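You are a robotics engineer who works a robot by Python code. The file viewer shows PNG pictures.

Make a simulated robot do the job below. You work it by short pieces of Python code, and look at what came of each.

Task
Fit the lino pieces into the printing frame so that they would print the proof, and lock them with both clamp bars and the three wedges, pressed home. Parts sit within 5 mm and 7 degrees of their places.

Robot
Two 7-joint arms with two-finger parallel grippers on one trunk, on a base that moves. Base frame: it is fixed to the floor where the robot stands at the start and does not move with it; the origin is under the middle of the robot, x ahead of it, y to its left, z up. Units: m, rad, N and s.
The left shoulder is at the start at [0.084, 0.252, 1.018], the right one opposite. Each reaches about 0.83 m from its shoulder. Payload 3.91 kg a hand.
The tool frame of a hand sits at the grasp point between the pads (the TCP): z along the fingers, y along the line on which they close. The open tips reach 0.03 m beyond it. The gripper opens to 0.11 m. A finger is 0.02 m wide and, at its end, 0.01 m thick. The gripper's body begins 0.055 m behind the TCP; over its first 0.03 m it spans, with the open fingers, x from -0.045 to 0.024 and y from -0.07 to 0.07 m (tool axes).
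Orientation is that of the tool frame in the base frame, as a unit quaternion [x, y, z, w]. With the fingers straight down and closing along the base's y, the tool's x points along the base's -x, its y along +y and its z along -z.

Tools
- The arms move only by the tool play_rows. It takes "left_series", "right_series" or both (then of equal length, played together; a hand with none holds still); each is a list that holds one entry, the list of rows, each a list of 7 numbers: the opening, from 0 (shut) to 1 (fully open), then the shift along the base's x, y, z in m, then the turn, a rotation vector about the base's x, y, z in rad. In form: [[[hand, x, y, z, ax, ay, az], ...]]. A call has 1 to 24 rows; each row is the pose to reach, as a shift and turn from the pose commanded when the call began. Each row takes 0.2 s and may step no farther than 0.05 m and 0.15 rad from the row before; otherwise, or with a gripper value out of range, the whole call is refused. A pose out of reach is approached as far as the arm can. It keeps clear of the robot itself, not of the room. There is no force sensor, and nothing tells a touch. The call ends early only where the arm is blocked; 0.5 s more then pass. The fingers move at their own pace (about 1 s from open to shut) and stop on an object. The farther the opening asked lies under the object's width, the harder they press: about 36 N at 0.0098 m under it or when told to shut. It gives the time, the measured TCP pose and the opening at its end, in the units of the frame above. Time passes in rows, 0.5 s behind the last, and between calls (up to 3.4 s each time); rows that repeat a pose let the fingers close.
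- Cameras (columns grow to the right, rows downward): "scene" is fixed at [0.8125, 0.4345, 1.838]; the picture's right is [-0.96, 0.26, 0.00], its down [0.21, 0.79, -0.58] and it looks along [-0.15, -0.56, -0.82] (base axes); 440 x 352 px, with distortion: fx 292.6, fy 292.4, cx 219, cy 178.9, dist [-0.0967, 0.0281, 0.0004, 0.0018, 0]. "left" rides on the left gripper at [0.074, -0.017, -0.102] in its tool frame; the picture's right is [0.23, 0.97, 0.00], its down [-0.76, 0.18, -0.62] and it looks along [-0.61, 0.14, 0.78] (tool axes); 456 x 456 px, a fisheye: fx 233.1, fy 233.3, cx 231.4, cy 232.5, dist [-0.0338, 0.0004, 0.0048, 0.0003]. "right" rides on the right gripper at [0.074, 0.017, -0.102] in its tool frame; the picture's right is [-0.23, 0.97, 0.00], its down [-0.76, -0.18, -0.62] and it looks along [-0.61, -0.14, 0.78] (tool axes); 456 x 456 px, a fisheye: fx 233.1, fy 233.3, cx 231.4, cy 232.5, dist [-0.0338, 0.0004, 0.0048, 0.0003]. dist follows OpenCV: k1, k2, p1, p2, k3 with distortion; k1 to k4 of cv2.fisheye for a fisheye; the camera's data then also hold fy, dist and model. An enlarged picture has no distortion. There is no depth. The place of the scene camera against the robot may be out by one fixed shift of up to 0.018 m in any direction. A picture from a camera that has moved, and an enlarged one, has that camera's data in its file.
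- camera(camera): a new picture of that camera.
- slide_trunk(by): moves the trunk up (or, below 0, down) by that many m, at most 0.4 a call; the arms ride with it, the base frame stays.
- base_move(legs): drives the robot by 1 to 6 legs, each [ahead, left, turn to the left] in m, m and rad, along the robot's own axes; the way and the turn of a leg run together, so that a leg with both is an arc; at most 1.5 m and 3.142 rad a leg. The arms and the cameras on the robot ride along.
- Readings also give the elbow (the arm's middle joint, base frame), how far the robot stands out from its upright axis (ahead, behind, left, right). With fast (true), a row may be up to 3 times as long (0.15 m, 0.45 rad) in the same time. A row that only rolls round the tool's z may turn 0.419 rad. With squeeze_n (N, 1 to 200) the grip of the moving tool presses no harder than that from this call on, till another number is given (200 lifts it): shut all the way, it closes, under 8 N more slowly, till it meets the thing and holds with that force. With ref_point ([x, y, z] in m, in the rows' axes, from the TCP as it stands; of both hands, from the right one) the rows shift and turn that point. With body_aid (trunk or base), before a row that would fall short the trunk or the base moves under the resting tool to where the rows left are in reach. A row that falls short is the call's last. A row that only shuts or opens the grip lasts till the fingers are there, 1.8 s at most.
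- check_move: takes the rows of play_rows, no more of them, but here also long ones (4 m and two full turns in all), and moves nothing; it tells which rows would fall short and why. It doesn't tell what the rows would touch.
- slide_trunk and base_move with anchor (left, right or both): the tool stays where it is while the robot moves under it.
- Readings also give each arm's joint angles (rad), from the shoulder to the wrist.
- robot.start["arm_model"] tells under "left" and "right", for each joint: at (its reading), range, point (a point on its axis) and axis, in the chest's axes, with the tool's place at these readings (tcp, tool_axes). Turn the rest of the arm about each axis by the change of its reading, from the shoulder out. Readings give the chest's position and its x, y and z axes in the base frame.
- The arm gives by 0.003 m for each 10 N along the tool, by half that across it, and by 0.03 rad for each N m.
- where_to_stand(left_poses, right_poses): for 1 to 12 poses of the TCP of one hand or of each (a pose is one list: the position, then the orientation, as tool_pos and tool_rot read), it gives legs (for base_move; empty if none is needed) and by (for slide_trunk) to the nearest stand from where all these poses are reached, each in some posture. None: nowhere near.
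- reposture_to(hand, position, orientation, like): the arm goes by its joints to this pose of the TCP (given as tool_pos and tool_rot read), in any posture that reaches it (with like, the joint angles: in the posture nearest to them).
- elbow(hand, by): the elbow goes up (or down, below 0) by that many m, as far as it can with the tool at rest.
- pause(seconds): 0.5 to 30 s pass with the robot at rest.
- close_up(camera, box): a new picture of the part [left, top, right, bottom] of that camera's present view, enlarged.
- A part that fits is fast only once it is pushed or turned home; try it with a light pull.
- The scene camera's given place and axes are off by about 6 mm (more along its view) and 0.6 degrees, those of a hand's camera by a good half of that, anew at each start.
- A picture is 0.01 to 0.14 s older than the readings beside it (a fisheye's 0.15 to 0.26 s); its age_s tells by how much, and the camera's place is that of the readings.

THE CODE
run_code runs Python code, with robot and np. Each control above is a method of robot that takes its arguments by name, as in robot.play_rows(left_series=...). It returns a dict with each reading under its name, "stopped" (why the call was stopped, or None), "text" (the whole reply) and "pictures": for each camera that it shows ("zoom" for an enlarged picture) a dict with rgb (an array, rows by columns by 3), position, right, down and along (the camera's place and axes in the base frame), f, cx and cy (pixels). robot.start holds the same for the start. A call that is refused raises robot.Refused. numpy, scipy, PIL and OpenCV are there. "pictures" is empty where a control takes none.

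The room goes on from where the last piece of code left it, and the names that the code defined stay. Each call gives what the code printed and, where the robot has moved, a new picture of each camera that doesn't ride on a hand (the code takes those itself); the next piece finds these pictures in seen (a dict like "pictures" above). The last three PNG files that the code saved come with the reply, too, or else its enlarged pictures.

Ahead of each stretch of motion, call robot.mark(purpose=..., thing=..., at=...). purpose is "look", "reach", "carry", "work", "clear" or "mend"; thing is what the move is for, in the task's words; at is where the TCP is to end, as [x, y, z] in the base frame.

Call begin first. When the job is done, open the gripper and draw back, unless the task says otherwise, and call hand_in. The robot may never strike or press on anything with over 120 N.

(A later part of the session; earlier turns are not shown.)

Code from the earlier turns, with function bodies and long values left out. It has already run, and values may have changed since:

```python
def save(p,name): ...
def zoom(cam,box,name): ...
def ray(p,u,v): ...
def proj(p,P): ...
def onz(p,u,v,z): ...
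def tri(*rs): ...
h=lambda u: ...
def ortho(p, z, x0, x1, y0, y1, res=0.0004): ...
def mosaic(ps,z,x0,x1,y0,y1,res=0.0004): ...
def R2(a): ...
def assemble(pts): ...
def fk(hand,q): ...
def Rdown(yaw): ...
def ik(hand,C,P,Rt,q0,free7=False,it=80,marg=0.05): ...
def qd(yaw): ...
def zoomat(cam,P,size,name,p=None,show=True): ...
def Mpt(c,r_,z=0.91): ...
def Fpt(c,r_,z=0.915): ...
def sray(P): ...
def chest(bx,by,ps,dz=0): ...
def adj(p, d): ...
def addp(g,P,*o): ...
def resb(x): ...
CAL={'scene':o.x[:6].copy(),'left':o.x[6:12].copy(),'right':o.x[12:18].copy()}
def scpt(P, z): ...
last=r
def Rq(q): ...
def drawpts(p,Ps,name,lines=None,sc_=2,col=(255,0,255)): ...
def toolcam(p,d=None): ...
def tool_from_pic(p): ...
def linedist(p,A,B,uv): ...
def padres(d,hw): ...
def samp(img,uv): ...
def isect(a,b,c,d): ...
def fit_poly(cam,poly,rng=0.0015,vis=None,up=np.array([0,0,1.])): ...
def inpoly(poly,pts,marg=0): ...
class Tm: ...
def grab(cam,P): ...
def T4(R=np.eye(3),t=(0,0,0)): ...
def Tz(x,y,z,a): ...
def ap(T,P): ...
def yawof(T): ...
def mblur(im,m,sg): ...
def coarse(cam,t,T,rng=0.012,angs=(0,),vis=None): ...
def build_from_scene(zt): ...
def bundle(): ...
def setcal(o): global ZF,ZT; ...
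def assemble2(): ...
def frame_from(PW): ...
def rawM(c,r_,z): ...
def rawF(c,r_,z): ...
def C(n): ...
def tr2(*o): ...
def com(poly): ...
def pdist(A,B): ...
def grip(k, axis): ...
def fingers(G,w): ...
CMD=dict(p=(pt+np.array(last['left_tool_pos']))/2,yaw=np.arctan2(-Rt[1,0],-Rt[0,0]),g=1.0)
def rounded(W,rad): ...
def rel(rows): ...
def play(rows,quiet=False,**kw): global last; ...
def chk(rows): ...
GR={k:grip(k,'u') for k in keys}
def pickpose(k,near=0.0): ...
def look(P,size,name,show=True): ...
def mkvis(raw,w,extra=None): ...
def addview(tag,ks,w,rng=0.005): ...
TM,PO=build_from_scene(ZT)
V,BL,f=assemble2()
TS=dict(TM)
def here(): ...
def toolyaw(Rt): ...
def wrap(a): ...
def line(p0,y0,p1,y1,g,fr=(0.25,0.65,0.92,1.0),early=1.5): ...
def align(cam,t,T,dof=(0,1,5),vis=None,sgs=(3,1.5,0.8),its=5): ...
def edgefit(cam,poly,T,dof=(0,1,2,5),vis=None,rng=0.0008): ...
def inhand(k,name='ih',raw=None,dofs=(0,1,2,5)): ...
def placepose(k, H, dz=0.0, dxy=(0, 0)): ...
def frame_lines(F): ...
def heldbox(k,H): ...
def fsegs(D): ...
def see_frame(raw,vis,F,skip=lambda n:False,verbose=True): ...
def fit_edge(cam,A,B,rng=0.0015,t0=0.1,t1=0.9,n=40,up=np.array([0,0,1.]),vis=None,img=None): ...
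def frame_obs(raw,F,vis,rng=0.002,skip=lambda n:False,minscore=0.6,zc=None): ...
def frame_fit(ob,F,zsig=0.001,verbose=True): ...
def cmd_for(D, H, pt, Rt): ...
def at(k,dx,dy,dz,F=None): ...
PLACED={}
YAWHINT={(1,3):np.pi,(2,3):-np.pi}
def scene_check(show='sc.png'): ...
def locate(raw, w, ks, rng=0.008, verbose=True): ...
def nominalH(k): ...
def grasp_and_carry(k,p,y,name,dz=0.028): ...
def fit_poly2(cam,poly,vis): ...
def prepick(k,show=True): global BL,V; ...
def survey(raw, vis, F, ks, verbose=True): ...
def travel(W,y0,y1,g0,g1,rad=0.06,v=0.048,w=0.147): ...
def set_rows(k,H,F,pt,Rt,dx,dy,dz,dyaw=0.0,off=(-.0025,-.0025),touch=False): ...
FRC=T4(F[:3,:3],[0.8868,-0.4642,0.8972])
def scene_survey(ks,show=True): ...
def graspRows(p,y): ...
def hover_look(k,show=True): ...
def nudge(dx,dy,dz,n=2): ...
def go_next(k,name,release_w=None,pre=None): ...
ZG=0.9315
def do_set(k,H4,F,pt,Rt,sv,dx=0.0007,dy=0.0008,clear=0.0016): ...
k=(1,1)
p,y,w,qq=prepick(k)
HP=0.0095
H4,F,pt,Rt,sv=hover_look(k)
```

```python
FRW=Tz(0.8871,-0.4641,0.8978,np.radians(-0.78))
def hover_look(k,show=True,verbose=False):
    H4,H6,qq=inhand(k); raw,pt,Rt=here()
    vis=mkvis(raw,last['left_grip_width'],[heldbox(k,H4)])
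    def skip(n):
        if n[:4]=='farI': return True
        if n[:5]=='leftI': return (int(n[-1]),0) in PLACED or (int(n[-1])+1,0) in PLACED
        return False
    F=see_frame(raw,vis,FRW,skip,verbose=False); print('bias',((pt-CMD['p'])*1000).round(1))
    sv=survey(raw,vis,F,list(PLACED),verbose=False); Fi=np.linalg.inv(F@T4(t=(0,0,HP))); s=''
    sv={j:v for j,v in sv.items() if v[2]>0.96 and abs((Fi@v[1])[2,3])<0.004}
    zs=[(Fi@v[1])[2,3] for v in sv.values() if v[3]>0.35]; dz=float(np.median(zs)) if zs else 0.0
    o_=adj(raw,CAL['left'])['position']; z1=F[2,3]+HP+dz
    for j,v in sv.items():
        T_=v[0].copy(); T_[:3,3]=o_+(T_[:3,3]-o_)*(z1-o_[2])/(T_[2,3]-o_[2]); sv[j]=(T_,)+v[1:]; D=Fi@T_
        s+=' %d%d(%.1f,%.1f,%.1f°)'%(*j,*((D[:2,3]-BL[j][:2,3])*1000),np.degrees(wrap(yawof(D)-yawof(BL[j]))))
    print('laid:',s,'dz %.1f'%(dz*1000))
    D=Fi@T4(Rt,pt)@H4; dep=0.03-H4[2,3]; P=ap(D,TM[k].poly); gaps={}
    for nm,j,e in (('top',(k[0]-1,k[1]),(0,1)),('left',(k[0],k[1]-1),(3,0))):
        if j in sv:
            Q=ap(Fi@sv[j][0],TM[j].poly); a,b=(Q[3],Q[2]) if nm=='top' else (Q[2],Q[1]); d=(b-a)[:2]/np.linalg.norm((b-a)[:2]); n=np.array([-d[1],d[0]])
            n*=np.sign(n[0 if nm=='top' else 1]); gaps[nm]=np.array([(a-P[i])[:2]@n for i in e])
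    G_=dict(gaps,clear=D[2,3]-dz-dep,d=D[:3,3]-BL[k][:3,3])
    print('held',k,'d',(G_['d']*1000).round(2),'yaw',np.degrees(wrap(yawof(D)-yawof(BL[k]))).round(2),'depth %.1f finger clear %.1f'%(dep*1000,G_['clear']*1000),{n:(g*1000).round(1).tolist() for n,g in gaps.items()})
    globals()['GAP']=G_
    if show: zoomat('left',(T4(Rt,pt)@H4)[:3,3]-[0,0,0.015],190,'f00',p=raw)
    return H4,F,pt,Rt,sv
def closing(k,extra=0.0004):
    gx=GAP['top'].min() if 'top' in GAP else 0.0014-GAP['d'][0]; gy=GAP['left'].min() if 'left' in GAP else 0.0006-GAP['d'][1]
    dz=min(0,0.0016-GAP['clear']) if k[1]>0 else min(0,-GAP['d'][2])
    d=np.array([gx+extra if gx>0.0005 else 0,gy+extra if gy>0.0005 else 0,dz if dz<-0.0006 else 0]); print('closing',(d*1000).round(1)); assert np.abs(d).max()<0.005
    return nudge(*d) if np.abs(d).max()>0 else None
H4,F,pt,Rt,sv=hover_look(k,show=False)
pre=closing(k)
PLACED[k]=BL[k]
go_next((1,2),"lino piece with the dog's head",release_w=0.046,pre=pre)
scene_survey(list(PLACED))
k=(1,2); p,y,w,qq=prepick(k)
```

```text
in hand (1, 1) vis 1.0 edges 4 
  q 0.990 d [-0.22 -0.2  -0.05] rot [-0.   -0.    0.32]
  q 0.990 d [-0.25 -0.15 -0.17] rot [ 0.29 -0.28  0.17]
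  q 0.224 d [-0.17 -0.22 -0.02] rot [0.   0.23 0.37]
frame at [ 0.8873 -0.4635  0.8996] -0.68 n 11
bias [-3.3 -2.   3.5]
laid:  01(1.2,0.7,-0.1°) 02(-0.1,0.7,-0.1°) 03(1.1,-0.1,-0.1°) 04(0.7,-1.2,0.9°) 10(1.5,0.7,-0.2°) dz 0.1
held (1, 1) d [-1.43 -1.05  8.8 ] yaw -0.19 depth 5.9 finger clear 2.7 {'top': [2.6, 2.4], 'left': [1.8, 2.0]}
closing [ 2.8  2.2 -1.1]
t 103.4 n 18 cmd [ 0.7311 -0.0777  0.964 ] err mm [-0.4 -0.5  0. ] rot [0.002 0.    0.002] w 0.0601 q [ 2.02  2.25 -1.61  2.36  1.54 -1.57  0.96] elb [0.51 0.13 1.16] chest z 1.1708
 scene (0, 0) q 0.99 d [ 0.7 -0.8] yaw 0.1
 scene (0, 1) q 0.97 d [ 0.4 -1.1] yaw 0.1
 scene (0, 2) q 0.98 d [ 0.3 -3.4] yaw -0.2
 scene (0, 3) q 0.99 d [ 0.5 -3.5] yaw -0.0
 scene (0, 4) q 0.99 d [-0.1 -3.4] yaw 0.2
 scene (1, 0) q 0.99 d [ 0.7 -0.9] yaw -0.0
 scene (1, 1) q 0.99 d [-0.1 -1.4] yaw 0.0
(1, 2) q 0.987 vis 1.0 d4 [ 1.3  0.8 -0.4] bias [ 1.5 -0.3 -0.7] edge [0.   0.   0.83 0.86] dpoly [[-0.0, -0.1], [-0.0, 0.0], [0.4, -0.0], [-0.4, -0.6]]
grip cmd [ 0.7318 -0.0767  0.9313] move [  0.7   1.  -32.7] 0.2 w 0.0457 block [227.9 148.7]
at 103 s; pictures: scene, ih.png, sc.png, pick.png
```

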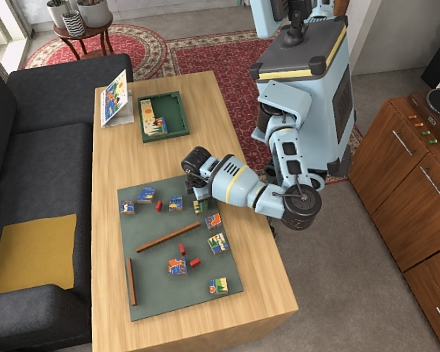

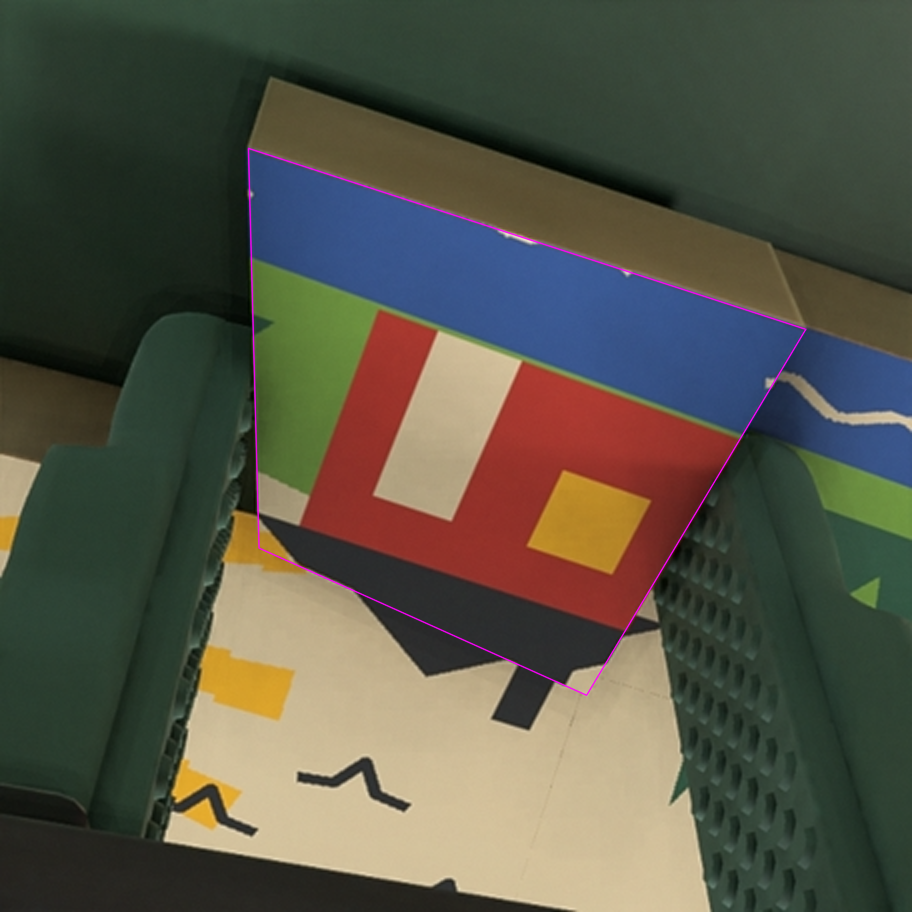

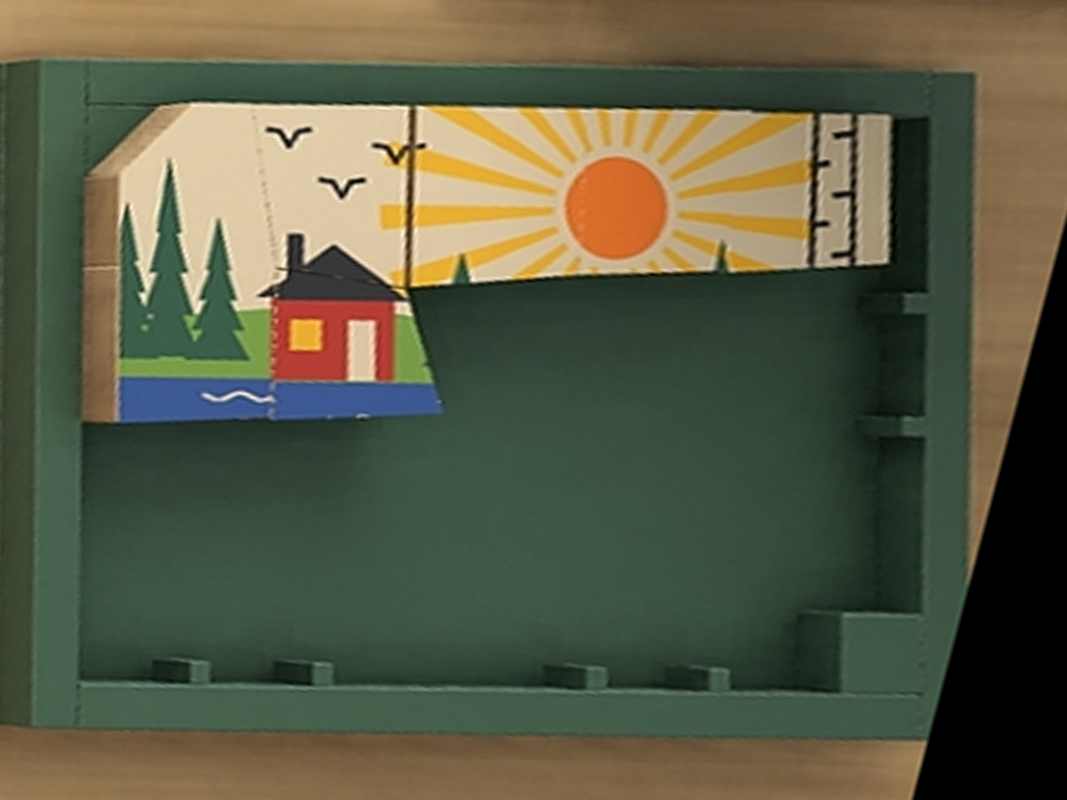

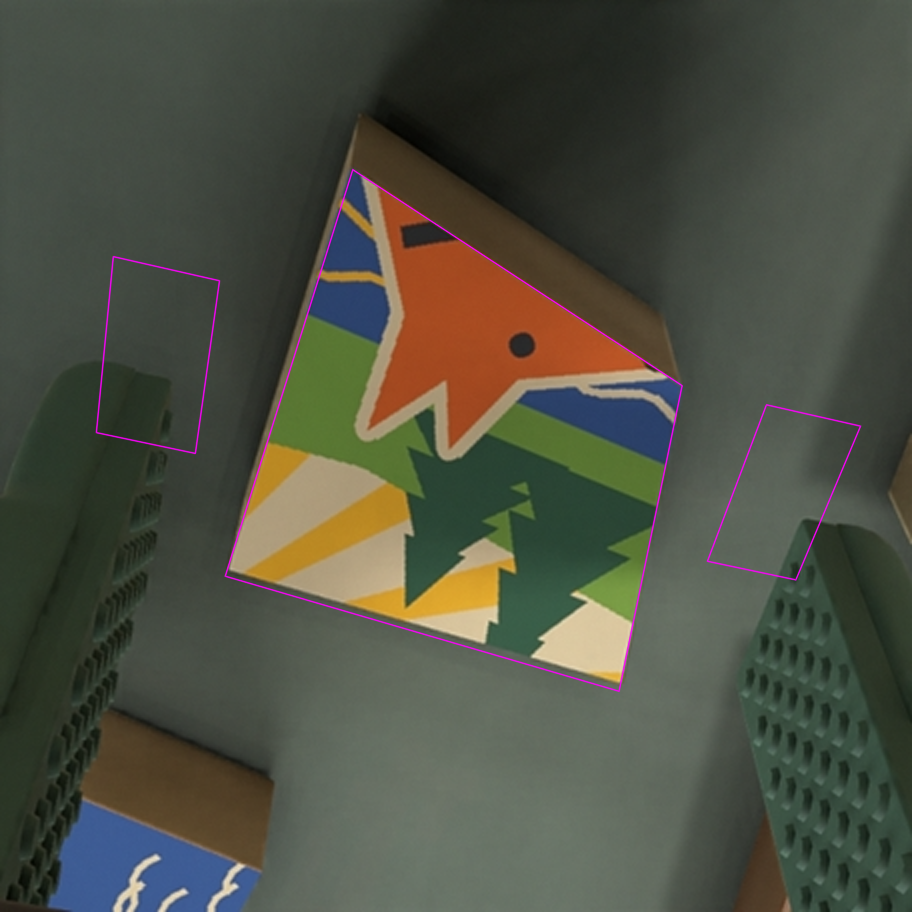

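```python
def fixcorners(k,cs):
    cam=C('h%d%d'%k); s,T_=coarse(cam,TS[k],PO[k],0.009); T_,q4,_=align(cam,TS[k],T_,dof=(0,1,2,5))
    for j,uv in cs:
        P=ap(np.linalg.inv(T_),onz(cam,h(uv[0]),h(uv[1]),T_[2,3])); print(j,((P-TS[k].poly[j])*1000).round(2)); TS[k].poly[j,:2]=P[:2]
fixcorners(k,[(0,(620,683)),(1,(229,570))])
p,y,w,qq=prepick(k,show=False); p[2]=ZG+0.0002
def closing(k,extra=0.0003):
    gx=GAP['top'].min() if 'top' in GAP else 0.0012-GAP['d'][0]; gy=GAP['left'].min() if 'left' in GAP else 0.0006-GAP['d'][1]
    dz=min(0,0.003-GAP['clear']) if k[1]>0 else min(0,-GAP['d'][2])
    d=np.array([gx+extra if gx>0.0007 else 0,gy+extra if gy>0.0007 else 0,dz if dz<-0.0008 else 0]); print('closing',(d*1000).round(1)); assert np.abs(d).max()<0.005
    return nudge(*d) if np.abs(d).max()>0 else None
grasp_and_carry(k,p,y,"lino piece with the dog's head")
H4,F,pt,Rt,sv=hover_look(k,show=False)
do_set(k,H4,F,pt,Rt,sv,dx=0.0014,dy=0.0008,clear=0.0025)
H4,F,pt,Rt,sv=hover_look(k)
```

```text
0 [-1.13 -0.41  0.  ]
1 [-0.91  0.3   0.  ]
(1, 2) q 0.987 vis 1.0 d4 [ 1.3  0.8 -0.4] bias [ 1.5 -0.3 -0.7] edge [0.93 0.   0.83 0.87] dpoly [[-0.1, 0.0], [-0.0, 0.0], [0.4, -0.0], [-0.4, -0.6]]
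grip cmd [ 0.7319 -0.0766  0.9313] move [  0.8   1.  -32.7] 0.3 w 0.0455 block [227.8 148.5]
t 105.5 n 5 cmd [ 0.7319 -0.0766  0.9317] err mm [0.9 0.6 0.8] rot [ 0.    -0.002  0.004] w 0.0452 q [ 2.03  2.24 -1.76  2.34  1.44 -1.48  0.97] elb [0.51 0.14 1.15] chest z 1.1766
in hand (1, 2) vis 1.0 edges 4 
  q 0.997 d [-1.39  0.13  0.29] rot [ 0.   -0.   -0.21]
  q 0.998 d [-1.33  0.15  0.17] rot [ 0.15 -0.03 -0.17]
  q 0.080 d [-1.6  -0.03  0.65] rot [ 0.3   0.34 -0.09]
t 109.1 n 17 cmd [ 0.8057 -0.5814  0.9584] err mm [ 1.  -0.4  0.1] rot [ 0.002 -0.002 -0.002] w 0.0452 q [ 1.96  0.6  -1.59  1.42  1.56 -1.54  1.74] elb [ 0.78 -0.28  1.16] chest z 1.177
in hand (1, 2) vis 1.0 edges 4 
  q 0.992 d [-1.38  0.13  0.34] rot [-0.    0.   -0.23]
  q 0.992 d [-1.42  0.12  0.4 ] rot [ 0.06  0.12 -0.21]
  q 0.200 d [-1.45  0.03  0.45] rot [ 0.37  0.32 -0.05]
frame at [ 0.8867 -0.4625  0.8976] -0.68 n 15
bias [ 0.5  0.8 -0.3]
laid:  02(1.3,-1.8,-0.4°) 03(1.4,-2.0,-0.3°) 04(0.7,-2.0,0.0°) 10(1.7,0.8,-0.1°) dz -0.1
held (1, 2) d [-2.66 -3.7  27.29] yaw -0.25 depth 6.3 finger clear 21.0 {'top': [4.2, 4.1]}
seen-kept [-0.9  1.2  0.4]
set: move [  5.9   4.4 -19.1] yaw 0.25 drop 8.8
t 110.4 n 6 cmd [ 0.8116 -0.577   0.9393] err mm [-1.8 -0.2  2.5] rot [ 0.004  0.002 -0.001] w 0.0452 q [ 1.93  0.6  -1.59  1.41  1.54 -1.51  1.74] elb [ 0.78 -0.27  1.15] chest z 1.1766
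in hand (1, 2) vis 1.0 edges 4 
  q 0.991 d [-1.39  0.12  0.36] rot [ 0.   -0.   -0.22]
  q 0.991 d [-1.43  0.11  0.42] rot [ 0.04  0.11 -0.21]
  q 0.246 d [-1.51  0.02  0.47] rot [0.36 0.15 0.05]
frame at [ 0.8877 -0.463   0.8985] -0.84 n 13
bias [-0.8  0.4  1.4]
laid:  03(1.1,-2.4,-0.2°) 04(0.4,-2.2,0.0°) 10(1.7,1.0,-0.1°) dz 0.2
held (1, 2) d [1.08 0.78 9.18] yaw 0.24 depth 6.4 finger clear 2.6 {}
at 110 s; pictures: scene, ih.png, f00.png
```

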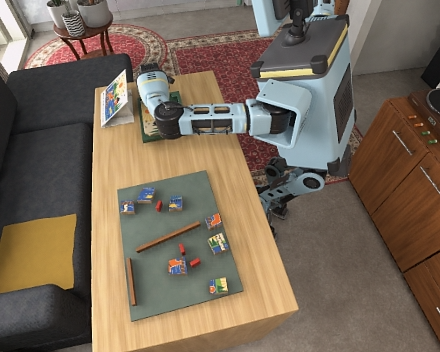

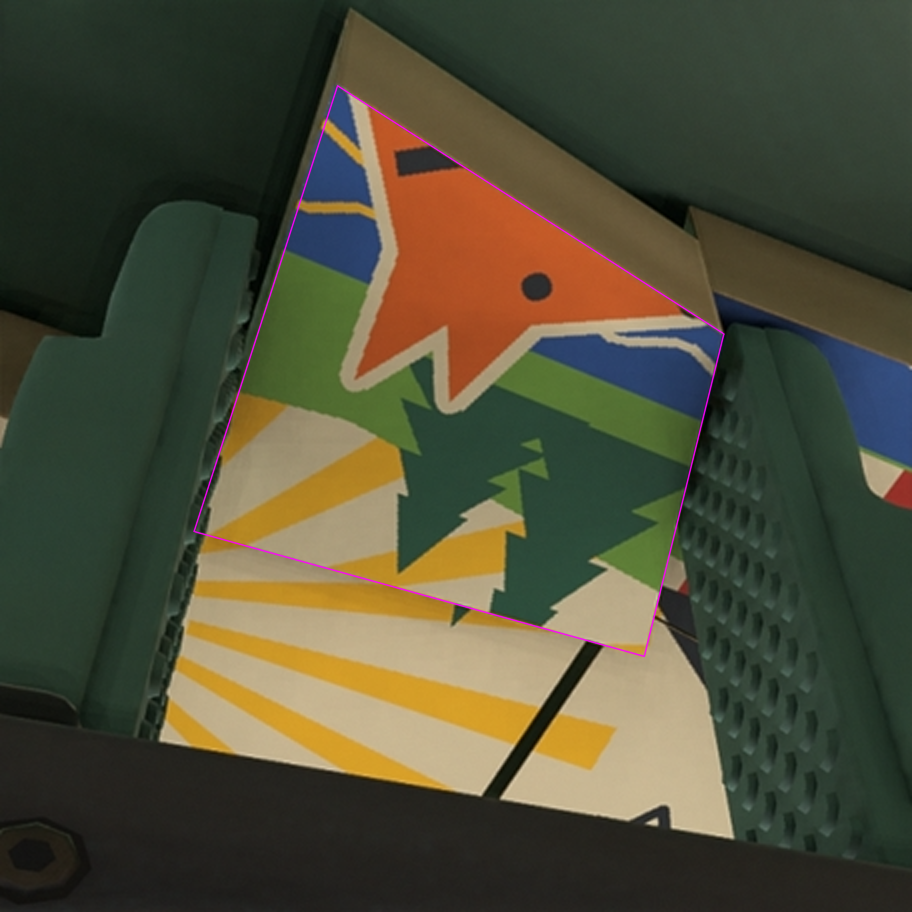

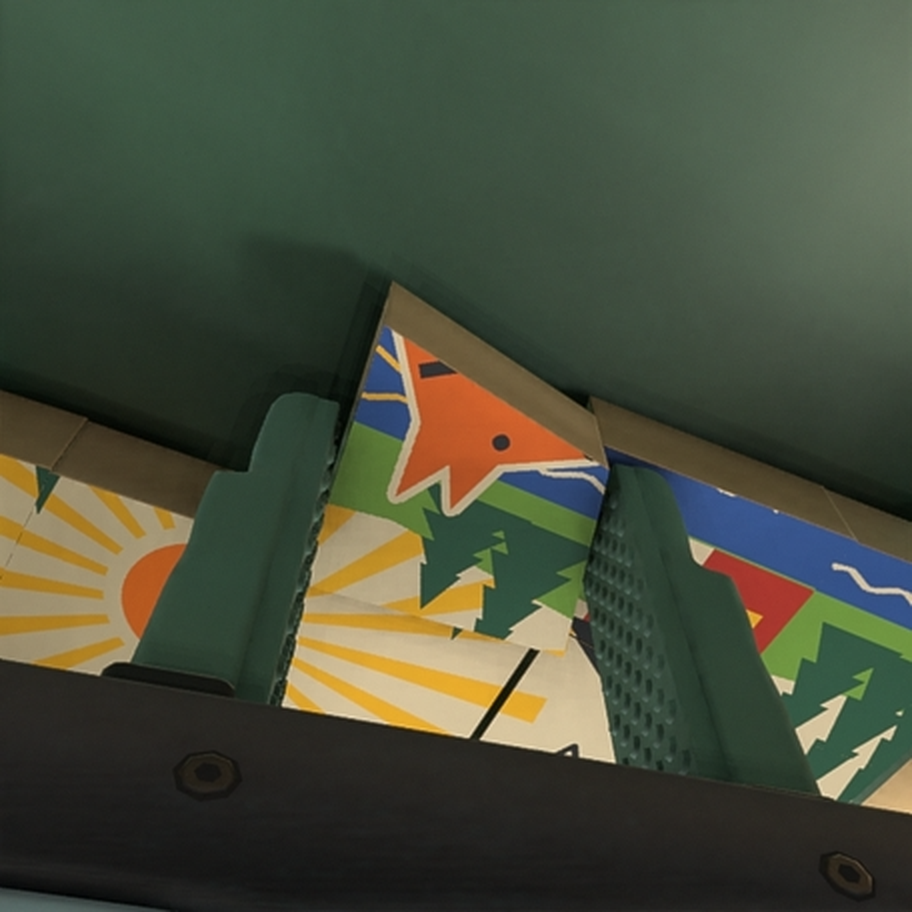

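```python
pre=closing(k)
PLACED[k]=BL[k]
go_next((1,3),"lino piece with the dog's tail",release_w=0.0457,pre=pre)
scene_survey(list(PLACED))
k=(1,3); p,y,w,qq=prepick(k)
```

```text
closing [0 0 0]
t 114.2 n 13 cmd [ 0.7757 -0.1304  0.99  ] err mm [2.2 2.3 1.8] rot [0.004 0.005 0.002] w 0.0552 q [ 2.03  2.   -1.54  2.25  1.6  -1.64  2.8 ] elb [0.59 0.11 1.16] chest z 1.1731
t 116.7 n 12 cmd [0.7483 0.211  0.964 ] err mm [-0.1  0.4  0.7] rot [-0.004  0.     0.002] w 0.0552 q [ 2.07  2.43 -1.59  1.53  1.51 -1.61  2.89] elb [0.45 0.14 1.14] chest z 1.1728
 scene (0, 0) q 0.99 d [ 0.6 -0.8] yaw 0.1
 scene (0, 1) q 0.97 d [ 0.5 -1.5] yaw -0.1
 scene (0, 2) q 0.98 d [ 0.4 -3.4] yaw -0.1
 scene (0, 3) q 0.99 d [ 0.5 -3.7] yaw -0.1
 scene (0, 4) q 0.99 d [-0.1 -3.6] yaw 0.2
 scene (1, 0) q 0.99 d [ 0.6 -0.6] yaw -0.0
 scene (1, 1) q 0.99 d [ 0.5 -1.2] yaw 0.1
 scene (1, 2) q 0.98 d [ 0.3 -2.2] yaw 0.3
(1, 3) q 0.989 vis 1.0 d4 [-2.3 -0.1 -1.5] bias [ 1.1  0.8 -0.3] edge [0.97 0.   0.89 0.92] dpoly [[0.0, 0.1], [-0.1, 0.0], [0.3, -0.0], [-0.6, 0.1]]
grip cmd [0.7453 0.2098 0.9298] move [ -3.   -1.2 -34.2] -0.3 w 0.0416 block [227.8 148.5]
at 117 s; pictures: scene, sc.png, pick.png
```

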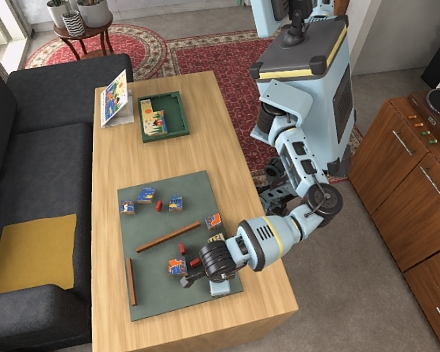

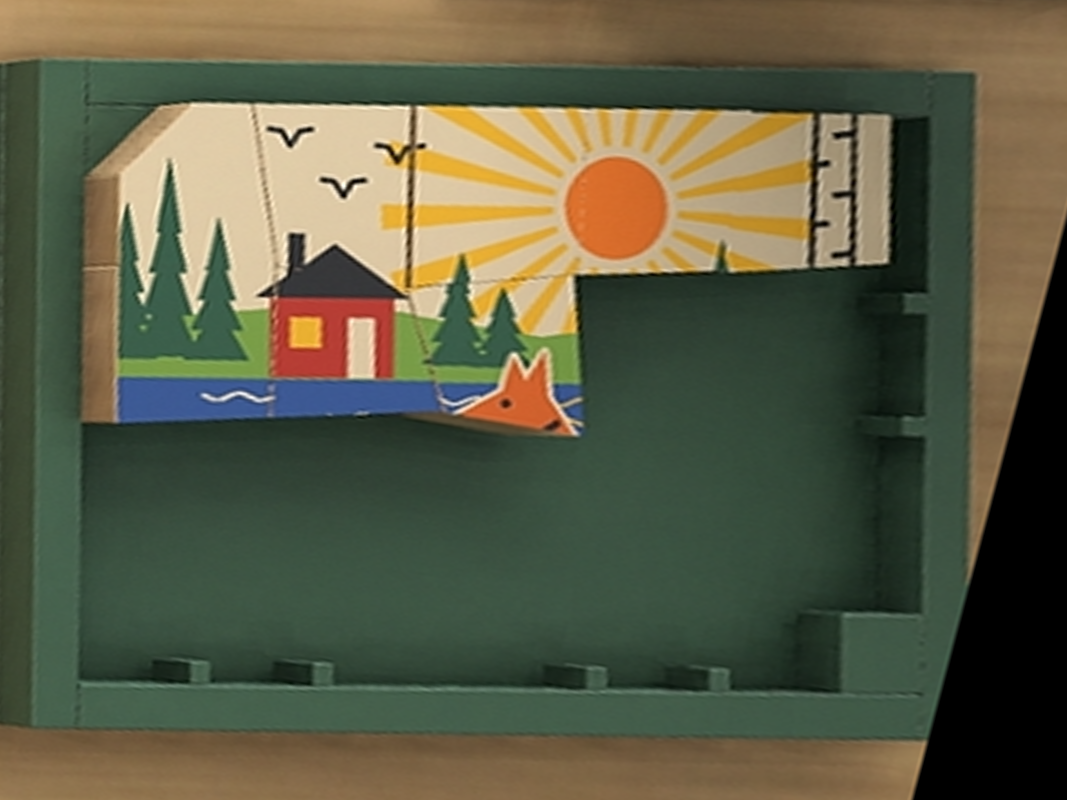

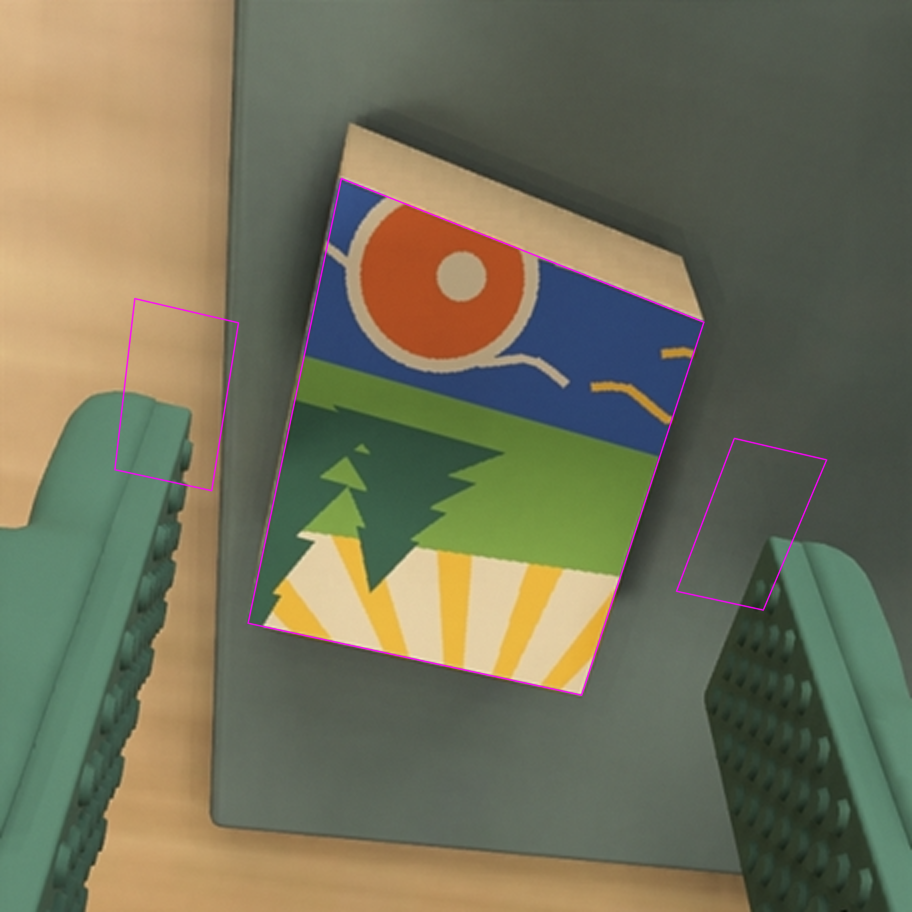

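```python
def fit24(W,y0,y1,g0,g1,rad,nmax=24):
    for s in np.arange(1,1.6,0.03):
        tr=travel(W,y0,y1,g0,g1,rad=rad,v=0.048*s,w=0.147*s)
        if len(tr)<=nmax: return tr,({'fast':True} if s>1 else {})
def grasp_and_carry(k,p,y,name,dz=0.028):
    robot.mark(purpose='reach',thing=name,at=p.tolist())
    r=play(graspRows(p,y),squeeze_n=15); w=GR[k][1]
    assert w-0.005<r['left_grip_width']<w+0.003, 'grip width'
    H4,H6,qq=inhand(k); assert qq>0.95 and 0.03-H4[2,3]>0.0033, 'depth'
    TT=FRC@T4(t=(-.002,-.003,HP+dz))@BL[k]@np.linalg.inv(H4); hp=TT[:3,3]; hy=toolyaw(TT[:3,:3])
    up=CMD['p'].copy(); up[2]=0.992; ov=hp.copy(); ov[2]=0.992
    rows,kw=fit24([CMD['p'],up,ov,hp],CMD['yaw'],hy,0,0,0.04); assert chk(rows)
    robot.mark(purpose='carry',thing=name,at=(hp-[0,0,dz]).tolist())
    play(rows,**kw)
def go_to(hov,y,g1,name,release_w,pre=None,at_=None,zc=0.99,mid=None):
    rows=list(pre or []); p0=np.array(rows[-1][1:4]) if rows else CMD['p'].copy(); g0=(release_w+0.009)/0.11 if release_w else CMD['g']
    if release_w: rows+=[[g0,*p0,CMD['yaw']]]
    up=p0.copy(); up[2]=zc; ov=np.array(hov,float); ov[2]=zc; W=[p0,up]+(mid or [])+[ov,hov]
    tr,kw=fit24(W,CMD['yaw'],y,g0,g1,0.045)
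    if not chk(tr): raise RuntimeError('reach')
    if rows and (len(tr)+len(rows)>24 or kw):
        robot.mark(purpose='clear',thing='the part just set',at=p0.tolist()); play(rows,quiet=True); rows=[]
    robot.mark(purpose='reach',thing=name,at=list(map(float,hov if at_ is None else at_)))
    play(rows+tr,**kw)
def go_next(k,name,release_w=None,pre=None):
    p,y,w=pickpose(k,near=YAWHINT.get(k,0.0)); go_to(p+[-0.001,0,0.033],y,(w+0.014)/0.11,name,release_w,pre,p)
p[2]=ZG-0.0003
grasp_and_carry(k,p,y,"lino piece with the dog's tail")
H4,F,pt,Rt,sv=hover_look(k,show=False)
do_set(k,H4,F,pt,Rt,sv,dx=0.0014,dy=0.0006,clear=0.0025)
H4,F,pt,Rt,sv=hover_look(k)
```

```text
t 118.9 n 5 cmd [0.7453 0.2098 0.9312] err mm [-0.8  0.   1.9] rot [-0.002  0.    -0.003] w 0.0406 q [ 2.11  2.44 -1.68  1.54  1.48 -1.54  2.88] elb [0.45 0.14 1.13] chest z 1.1728
in hand (1, 3) vis 1.0 edges 4 
  q 0.991 d [ 0.91 -0.29 -0.05] rot [0.   0.   0.62]
  q 0.991 d [ 0.85 -0.29 -0.16] rot [0.13 0.12 0.59]
  q 0.217 d [ 1.04 -0.2   0.14] rot [-0.26 -0.15  0.82]
t 124.0 n 24 cmd [ 0.8079 -0.6237  0.9587] err mm [-0.  -0.9  1.9] rot [-0.002  0.002  0.003] w 0.0406 q [ 1.98  0.46 -1.6   1.24  1.57 -1.54  1.55] elb [ 0.76 -0.32  1.16] chest z 1.1727
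in hand (1, 3) vis 1.0 edges 4 
  q 0.971 d [ 0.93 -0.28 -0.03] rot [-0.    0.    0.63]
  q 0.971 d [ 0.89 -0.29 -0.12] rot [0.07 0.11 0.6 ]
  q 0.219 d [ 1.11 -0.19  0.23] rot [-0.15 -0.29  0.73]
frame at [ 0.8871 -0.4639  0.8968] -0.83 n 14
bias [-0.3  0.2 -0.3]
laid:  00(1.5,1.0,-0.0°) 01(1.6,0.4,-0.1°) 03(1.2,-1.9,-0.0°) 10(1.6,1.3,-0.1°) 11(1.5,0.8,0.0°) 12(1.1,-0.3,0.2°) dz -0.0
held (1, 3) d [-2.73 -3.28 28.16] yaw 0.12 depth 6.0 finger clear 22.2 {'top': [4.0, 4.0], 'left': [2.8, 2.9]}
seen-kept [-0.   0.6 -0.5]
set: move [  5.4   4.2 -19.8] yaw -0.12 drop 8.5
t 125.3 n 6 cmd [ 0.8133 -0.6195  0.939 ] err mm [-2.3 -1.   3.8] rot [-0.002  0.004  0.005] w 0.0406 q [ 1.94  0.47 -1.6   1.22  1.56 -1.51  1.54] elb [ 0.76 -0.31  1.15] chest z 1.1735
in hand (1, 3) vis 1.0 edges 4 
  q 0.965 d [ 0.92 -0.29 -0.05] rot [0.   0.   0.62]
  q 0.965 d [ 0.89 -0.3  -0.11] rot [0.04 0.07 0.61]
  q 0.482 d [ 1.08 -0.21  0.15] rot [-0.41 -0.15  0.86]
frame at [ 0.8891 -0.4637  0.8977] -0.81 n 14
bias [-1.1 -1.9  1.1]
laid:  00(1.3,0.9,0.0°) 01(1.4,0.4,-0.0°) 03(1.1,-1.8,-0.1°) 10(1.5,1.2,-0.1°) 11(1.4,0.7,0.0°) 12(1.2,-0.2,0.1°) dz 0.2
held (1, 3) d [-0.23 -1.27  8.84] yaw 0.15 depth 5.9 finger clear 2.7 {'top': [1.4, 1.3], 'left': [1.1, 1.1]}
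at 125 s; pictures: scene, ih.png, f00.png
```

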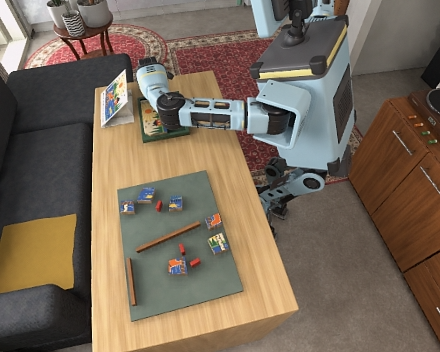

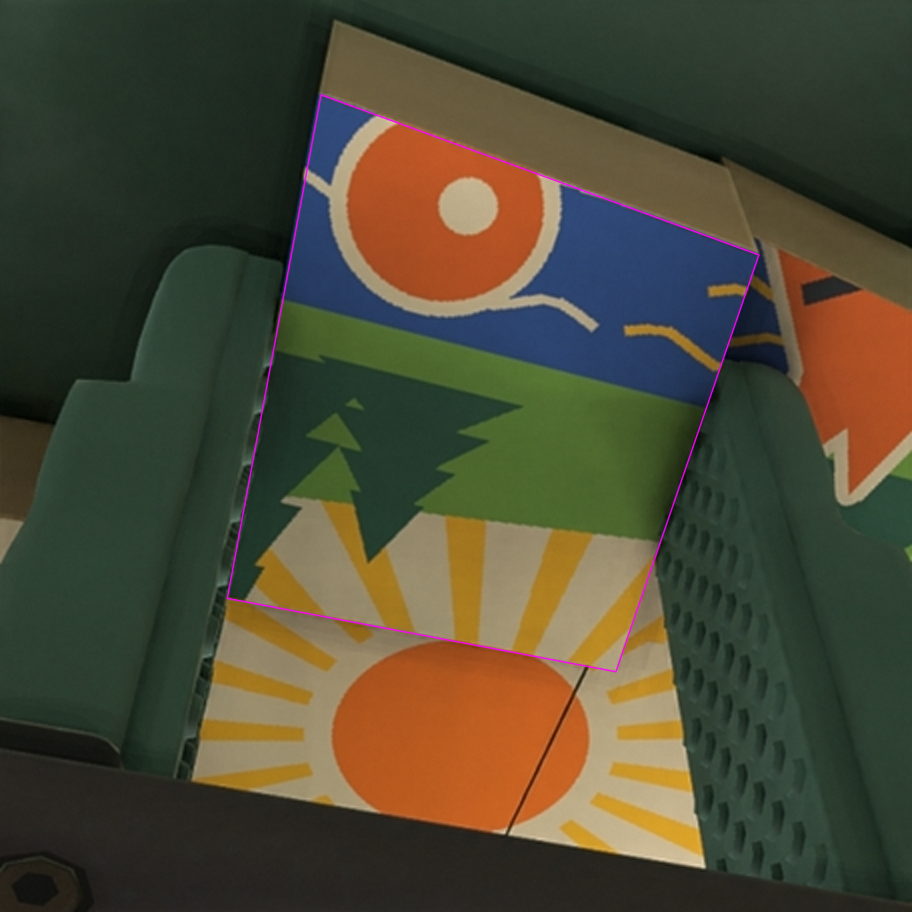

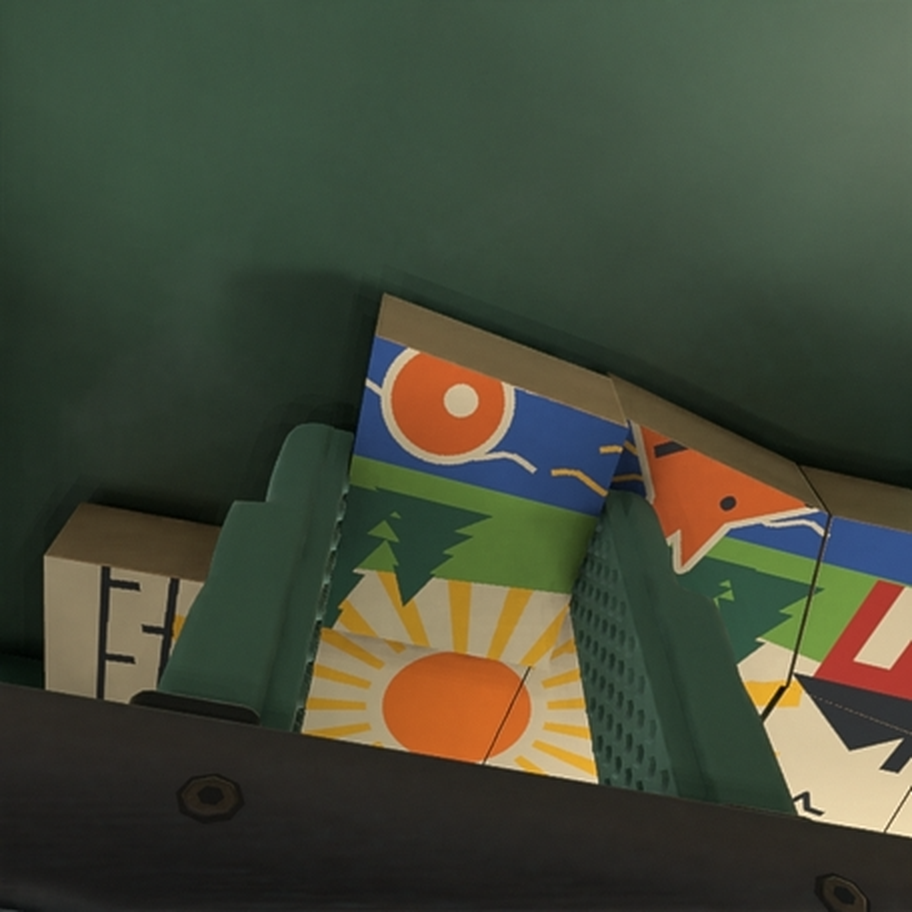

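```python
pre=closing(k)
PLACED[k]=BL[k]
go_next((1,4),"lino piece with the birch trunk and fir",release_w=0.0416,pre=pre)
scene_survey(list(PLACED))
k=(1,4); p,y,w,qq=prepick(k)
```

```text
closing [1.6 1.4 0. ]
t 130.4 n 23 cmd [0.711  0.0785 0.964 ] err mm [ 0.3 -0.4  1.8] rot [-0.003 -0.    -0.001] w 0.0636 q [ 2.07  2.55 -1.6   2.08  1.53 -1.61 -1.13] elb [0.41 0.13 1.14] chest z 1.1724
 scene (0, 0) q 0.99 d [ 0.6 -0.8] yaw 0.1
 scene (0, 1) q 0.97 d [ 0.5 -1.5] yaw -0.1
 scene (0, 2) q 0.98 d [ 0.5 -1.9] yaw -0.1
 scene (0, 3) q 0.98 d [ 0.6 -3.6] yaw -0.1
 scene (0, 4) q 0.99 d [-0.1 -3.6] yaw 0.2
 scene (1, 0) q 0.99 d [ 0.4 -0.6] yaw -0.0
 scene (1, 1) q 0.99 d [-0.2 -0.5] yaw -0.1
 scene (1, 2) q 0.98 d [ 0.6 -1.8] yaw 0.1
 scene (1, 3) q 0.97 d [ 0.5 -2.4] yaw 0.5
(1, 4) q 0.993 vis 1.0 d4 [-2.6 -0.5  0. ] bias [-0.8 -0.2  0.7] edge [0.94 0.95 0.89 0.85] dpoly [[0.1, 0.1], [-0.0, 0.1], [-0.0, 0.3], [0.2, -0.8]]
grip cmd [0.7109 0.0779 0.9303] move [ -0.1  -0.6 -33.7] 0.0 w 0.05 block [227.8 148.4]
at 130 s; pictures: scene, sc.png, pick.png
```

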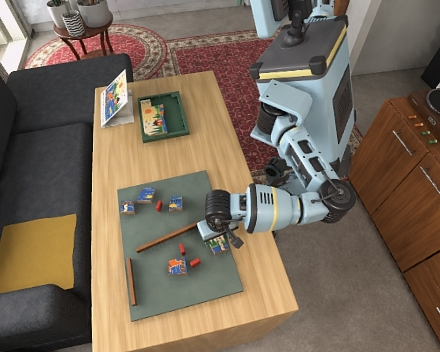

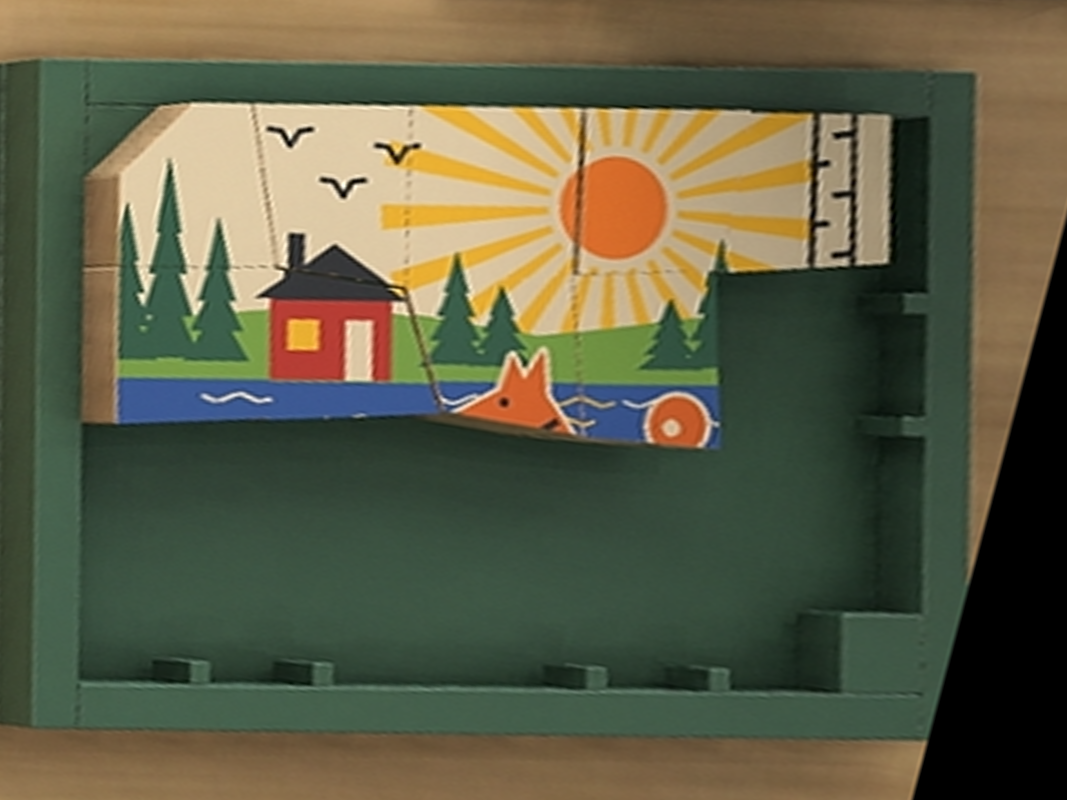

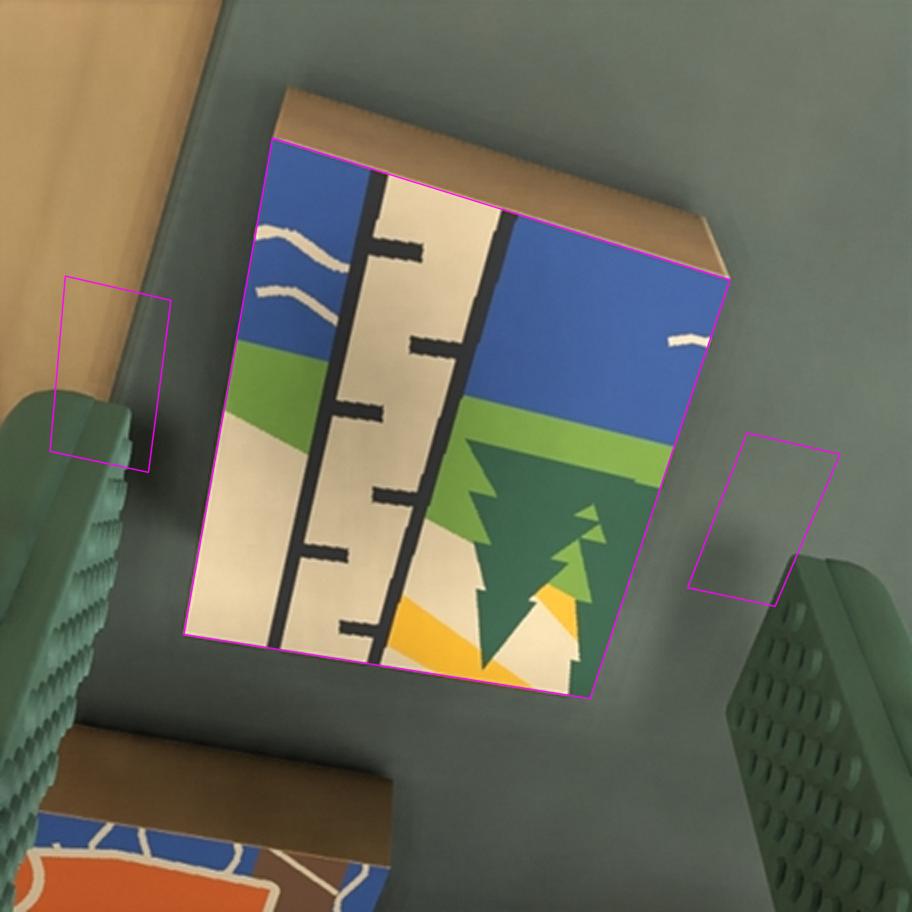

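```python
p[2]=ZG-0.0003
grasp_and_carry(k,p,y,"lino piece with the birch trunk and fir")
H4,F,pt,Rt,sv=hover_look(k,show=False)
do_set(k,H4,F,pt,Rt,sv,dx=0.0018,dy=0.0012,clear=0.0025)
H4,F,pt,Rt,sv=hover_look(k)
```

```text
t 132.7 n 5 cmd [0.7109 0.0779 0.9312] err mm [-0.2 -0.4  0.2] rot [-0.003 -0.    -0.001] w 0.0488 q [ 2.1   2.55 -1.72  2.08  1.45 -1.55 -1.13] elb [0.41 0.14 1.13] chest z 1.1758
in hand (1, 4) vis 1.0 edges 4 
  q 0.995 d [ 0.24 -0.47  0.63] rot [0. 0. 0.]
  q 0.995 d [ 0.23 -0.44  0.69] rot [0.06 0.04 0.  ]
  q 0.106 d [ 0.26 -0.48  0.56] rot [-0.05 -0.03  0.04]
t 137.3 n 22 cmd [ 0.806  -0.6693  0.9581] err mm [0.4 0.1 1.9] rot [-0.004 -0.002 -0.001] w 0.0488 q [ 1.97  0.3  -1.59  0.99  1.57 -1.54  1.45] elb [ 0.74 -0.37  1.16] chest z 1.1735
in hand (1, 4) vis 1.0 edges 4 
  q 0.995 d [ 0.26 -0.57  0.61] rot [ 0.   -0.    0.02]
  q 0.995 d [ 0.25 -0.55  0.65] rot [ 0.07 -0.02  0.02]
  q 0.089 d [ 0.27 -0.51  0.63] rot [0.02 0.08 0.04]
frame at [ 0.8871 -0.4665  0.898 ] -0.81 n 13
bias [ 0.2 -0.9 -0.2]
laid:  00(1.3,1.0,-0.1°) 01(1.3,0.4,-0.2°) 02(1.1,-0.0,-0.2°) 04(0.2,-1.7,0.1°) 10(1.2,1.3,-0.2°) 11(0.5,1.4,-0.2°) 12(1.2,0.2,-0.1°) 13(1.0,-0.5,0.2°) dz -0.2
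held (1, 4) d [-2.   -1.69 27.  ] yaw -0.05 depth 6.6 finger clear 20.6 {'top': [2.2, 2.3], 'left': [1.2, 1.3]}
seen-kept [-0.6 -1.   0.6]
set: move [  5.4   4.1 -18.6] yaw 0.05 drop 9.1
t 138.6 n 6 cmd [ 0.8114 -0.6651  0.9394] err mm [-2.8 -1.9  1.5] rot [-0.004 -0.    -0.001] w 0.0489 q [ 1.94  0.3  -1.59  0.98  1.55 -1.51  1.44] elb [ 0.74 -0.36  1.15] chest z 1.1732
in hand (1, 4) vis 1.0 edges 4 
  q 0.994 d [ 0.26 -0.56  0.62] rot [-0.   -0.    0.02]
  q 0.994 d [ 0.25 -0.55  0.64] rot [ 0.05 -0.03  0.03]
  q 0.092 d [ 0.27 -0.49  0.66] rot [ 0.05 -0.    0.06]
frame at [ 0.8875 -0.4627  0.8992] -0.69 n 13
bias [-1.8 -0.8  1.5]
laid:  00(1.4,0.8,-0.2°) 01(1.4,0.2,-0.1°) 02(1.1,0.1,-0.3°) 04(0.2,-1.8,-0.0°) 10(1.3,1.3,-0.2°) 11(0.6,1.4,-0.3°) 12(1.2,0.4,-0.2°) 13(1.2,0.3,-0.1°) dz -0.4
held (1, 4) d [ 0.53 -1.14  8.82] yaw -0.15 depth 6.6 finger clear 2.6 {'top': [-0.4, -0.2], 'left': [1.6, 1.5]}
at 139 s; pictures: scene, ih.png, f00.png
```

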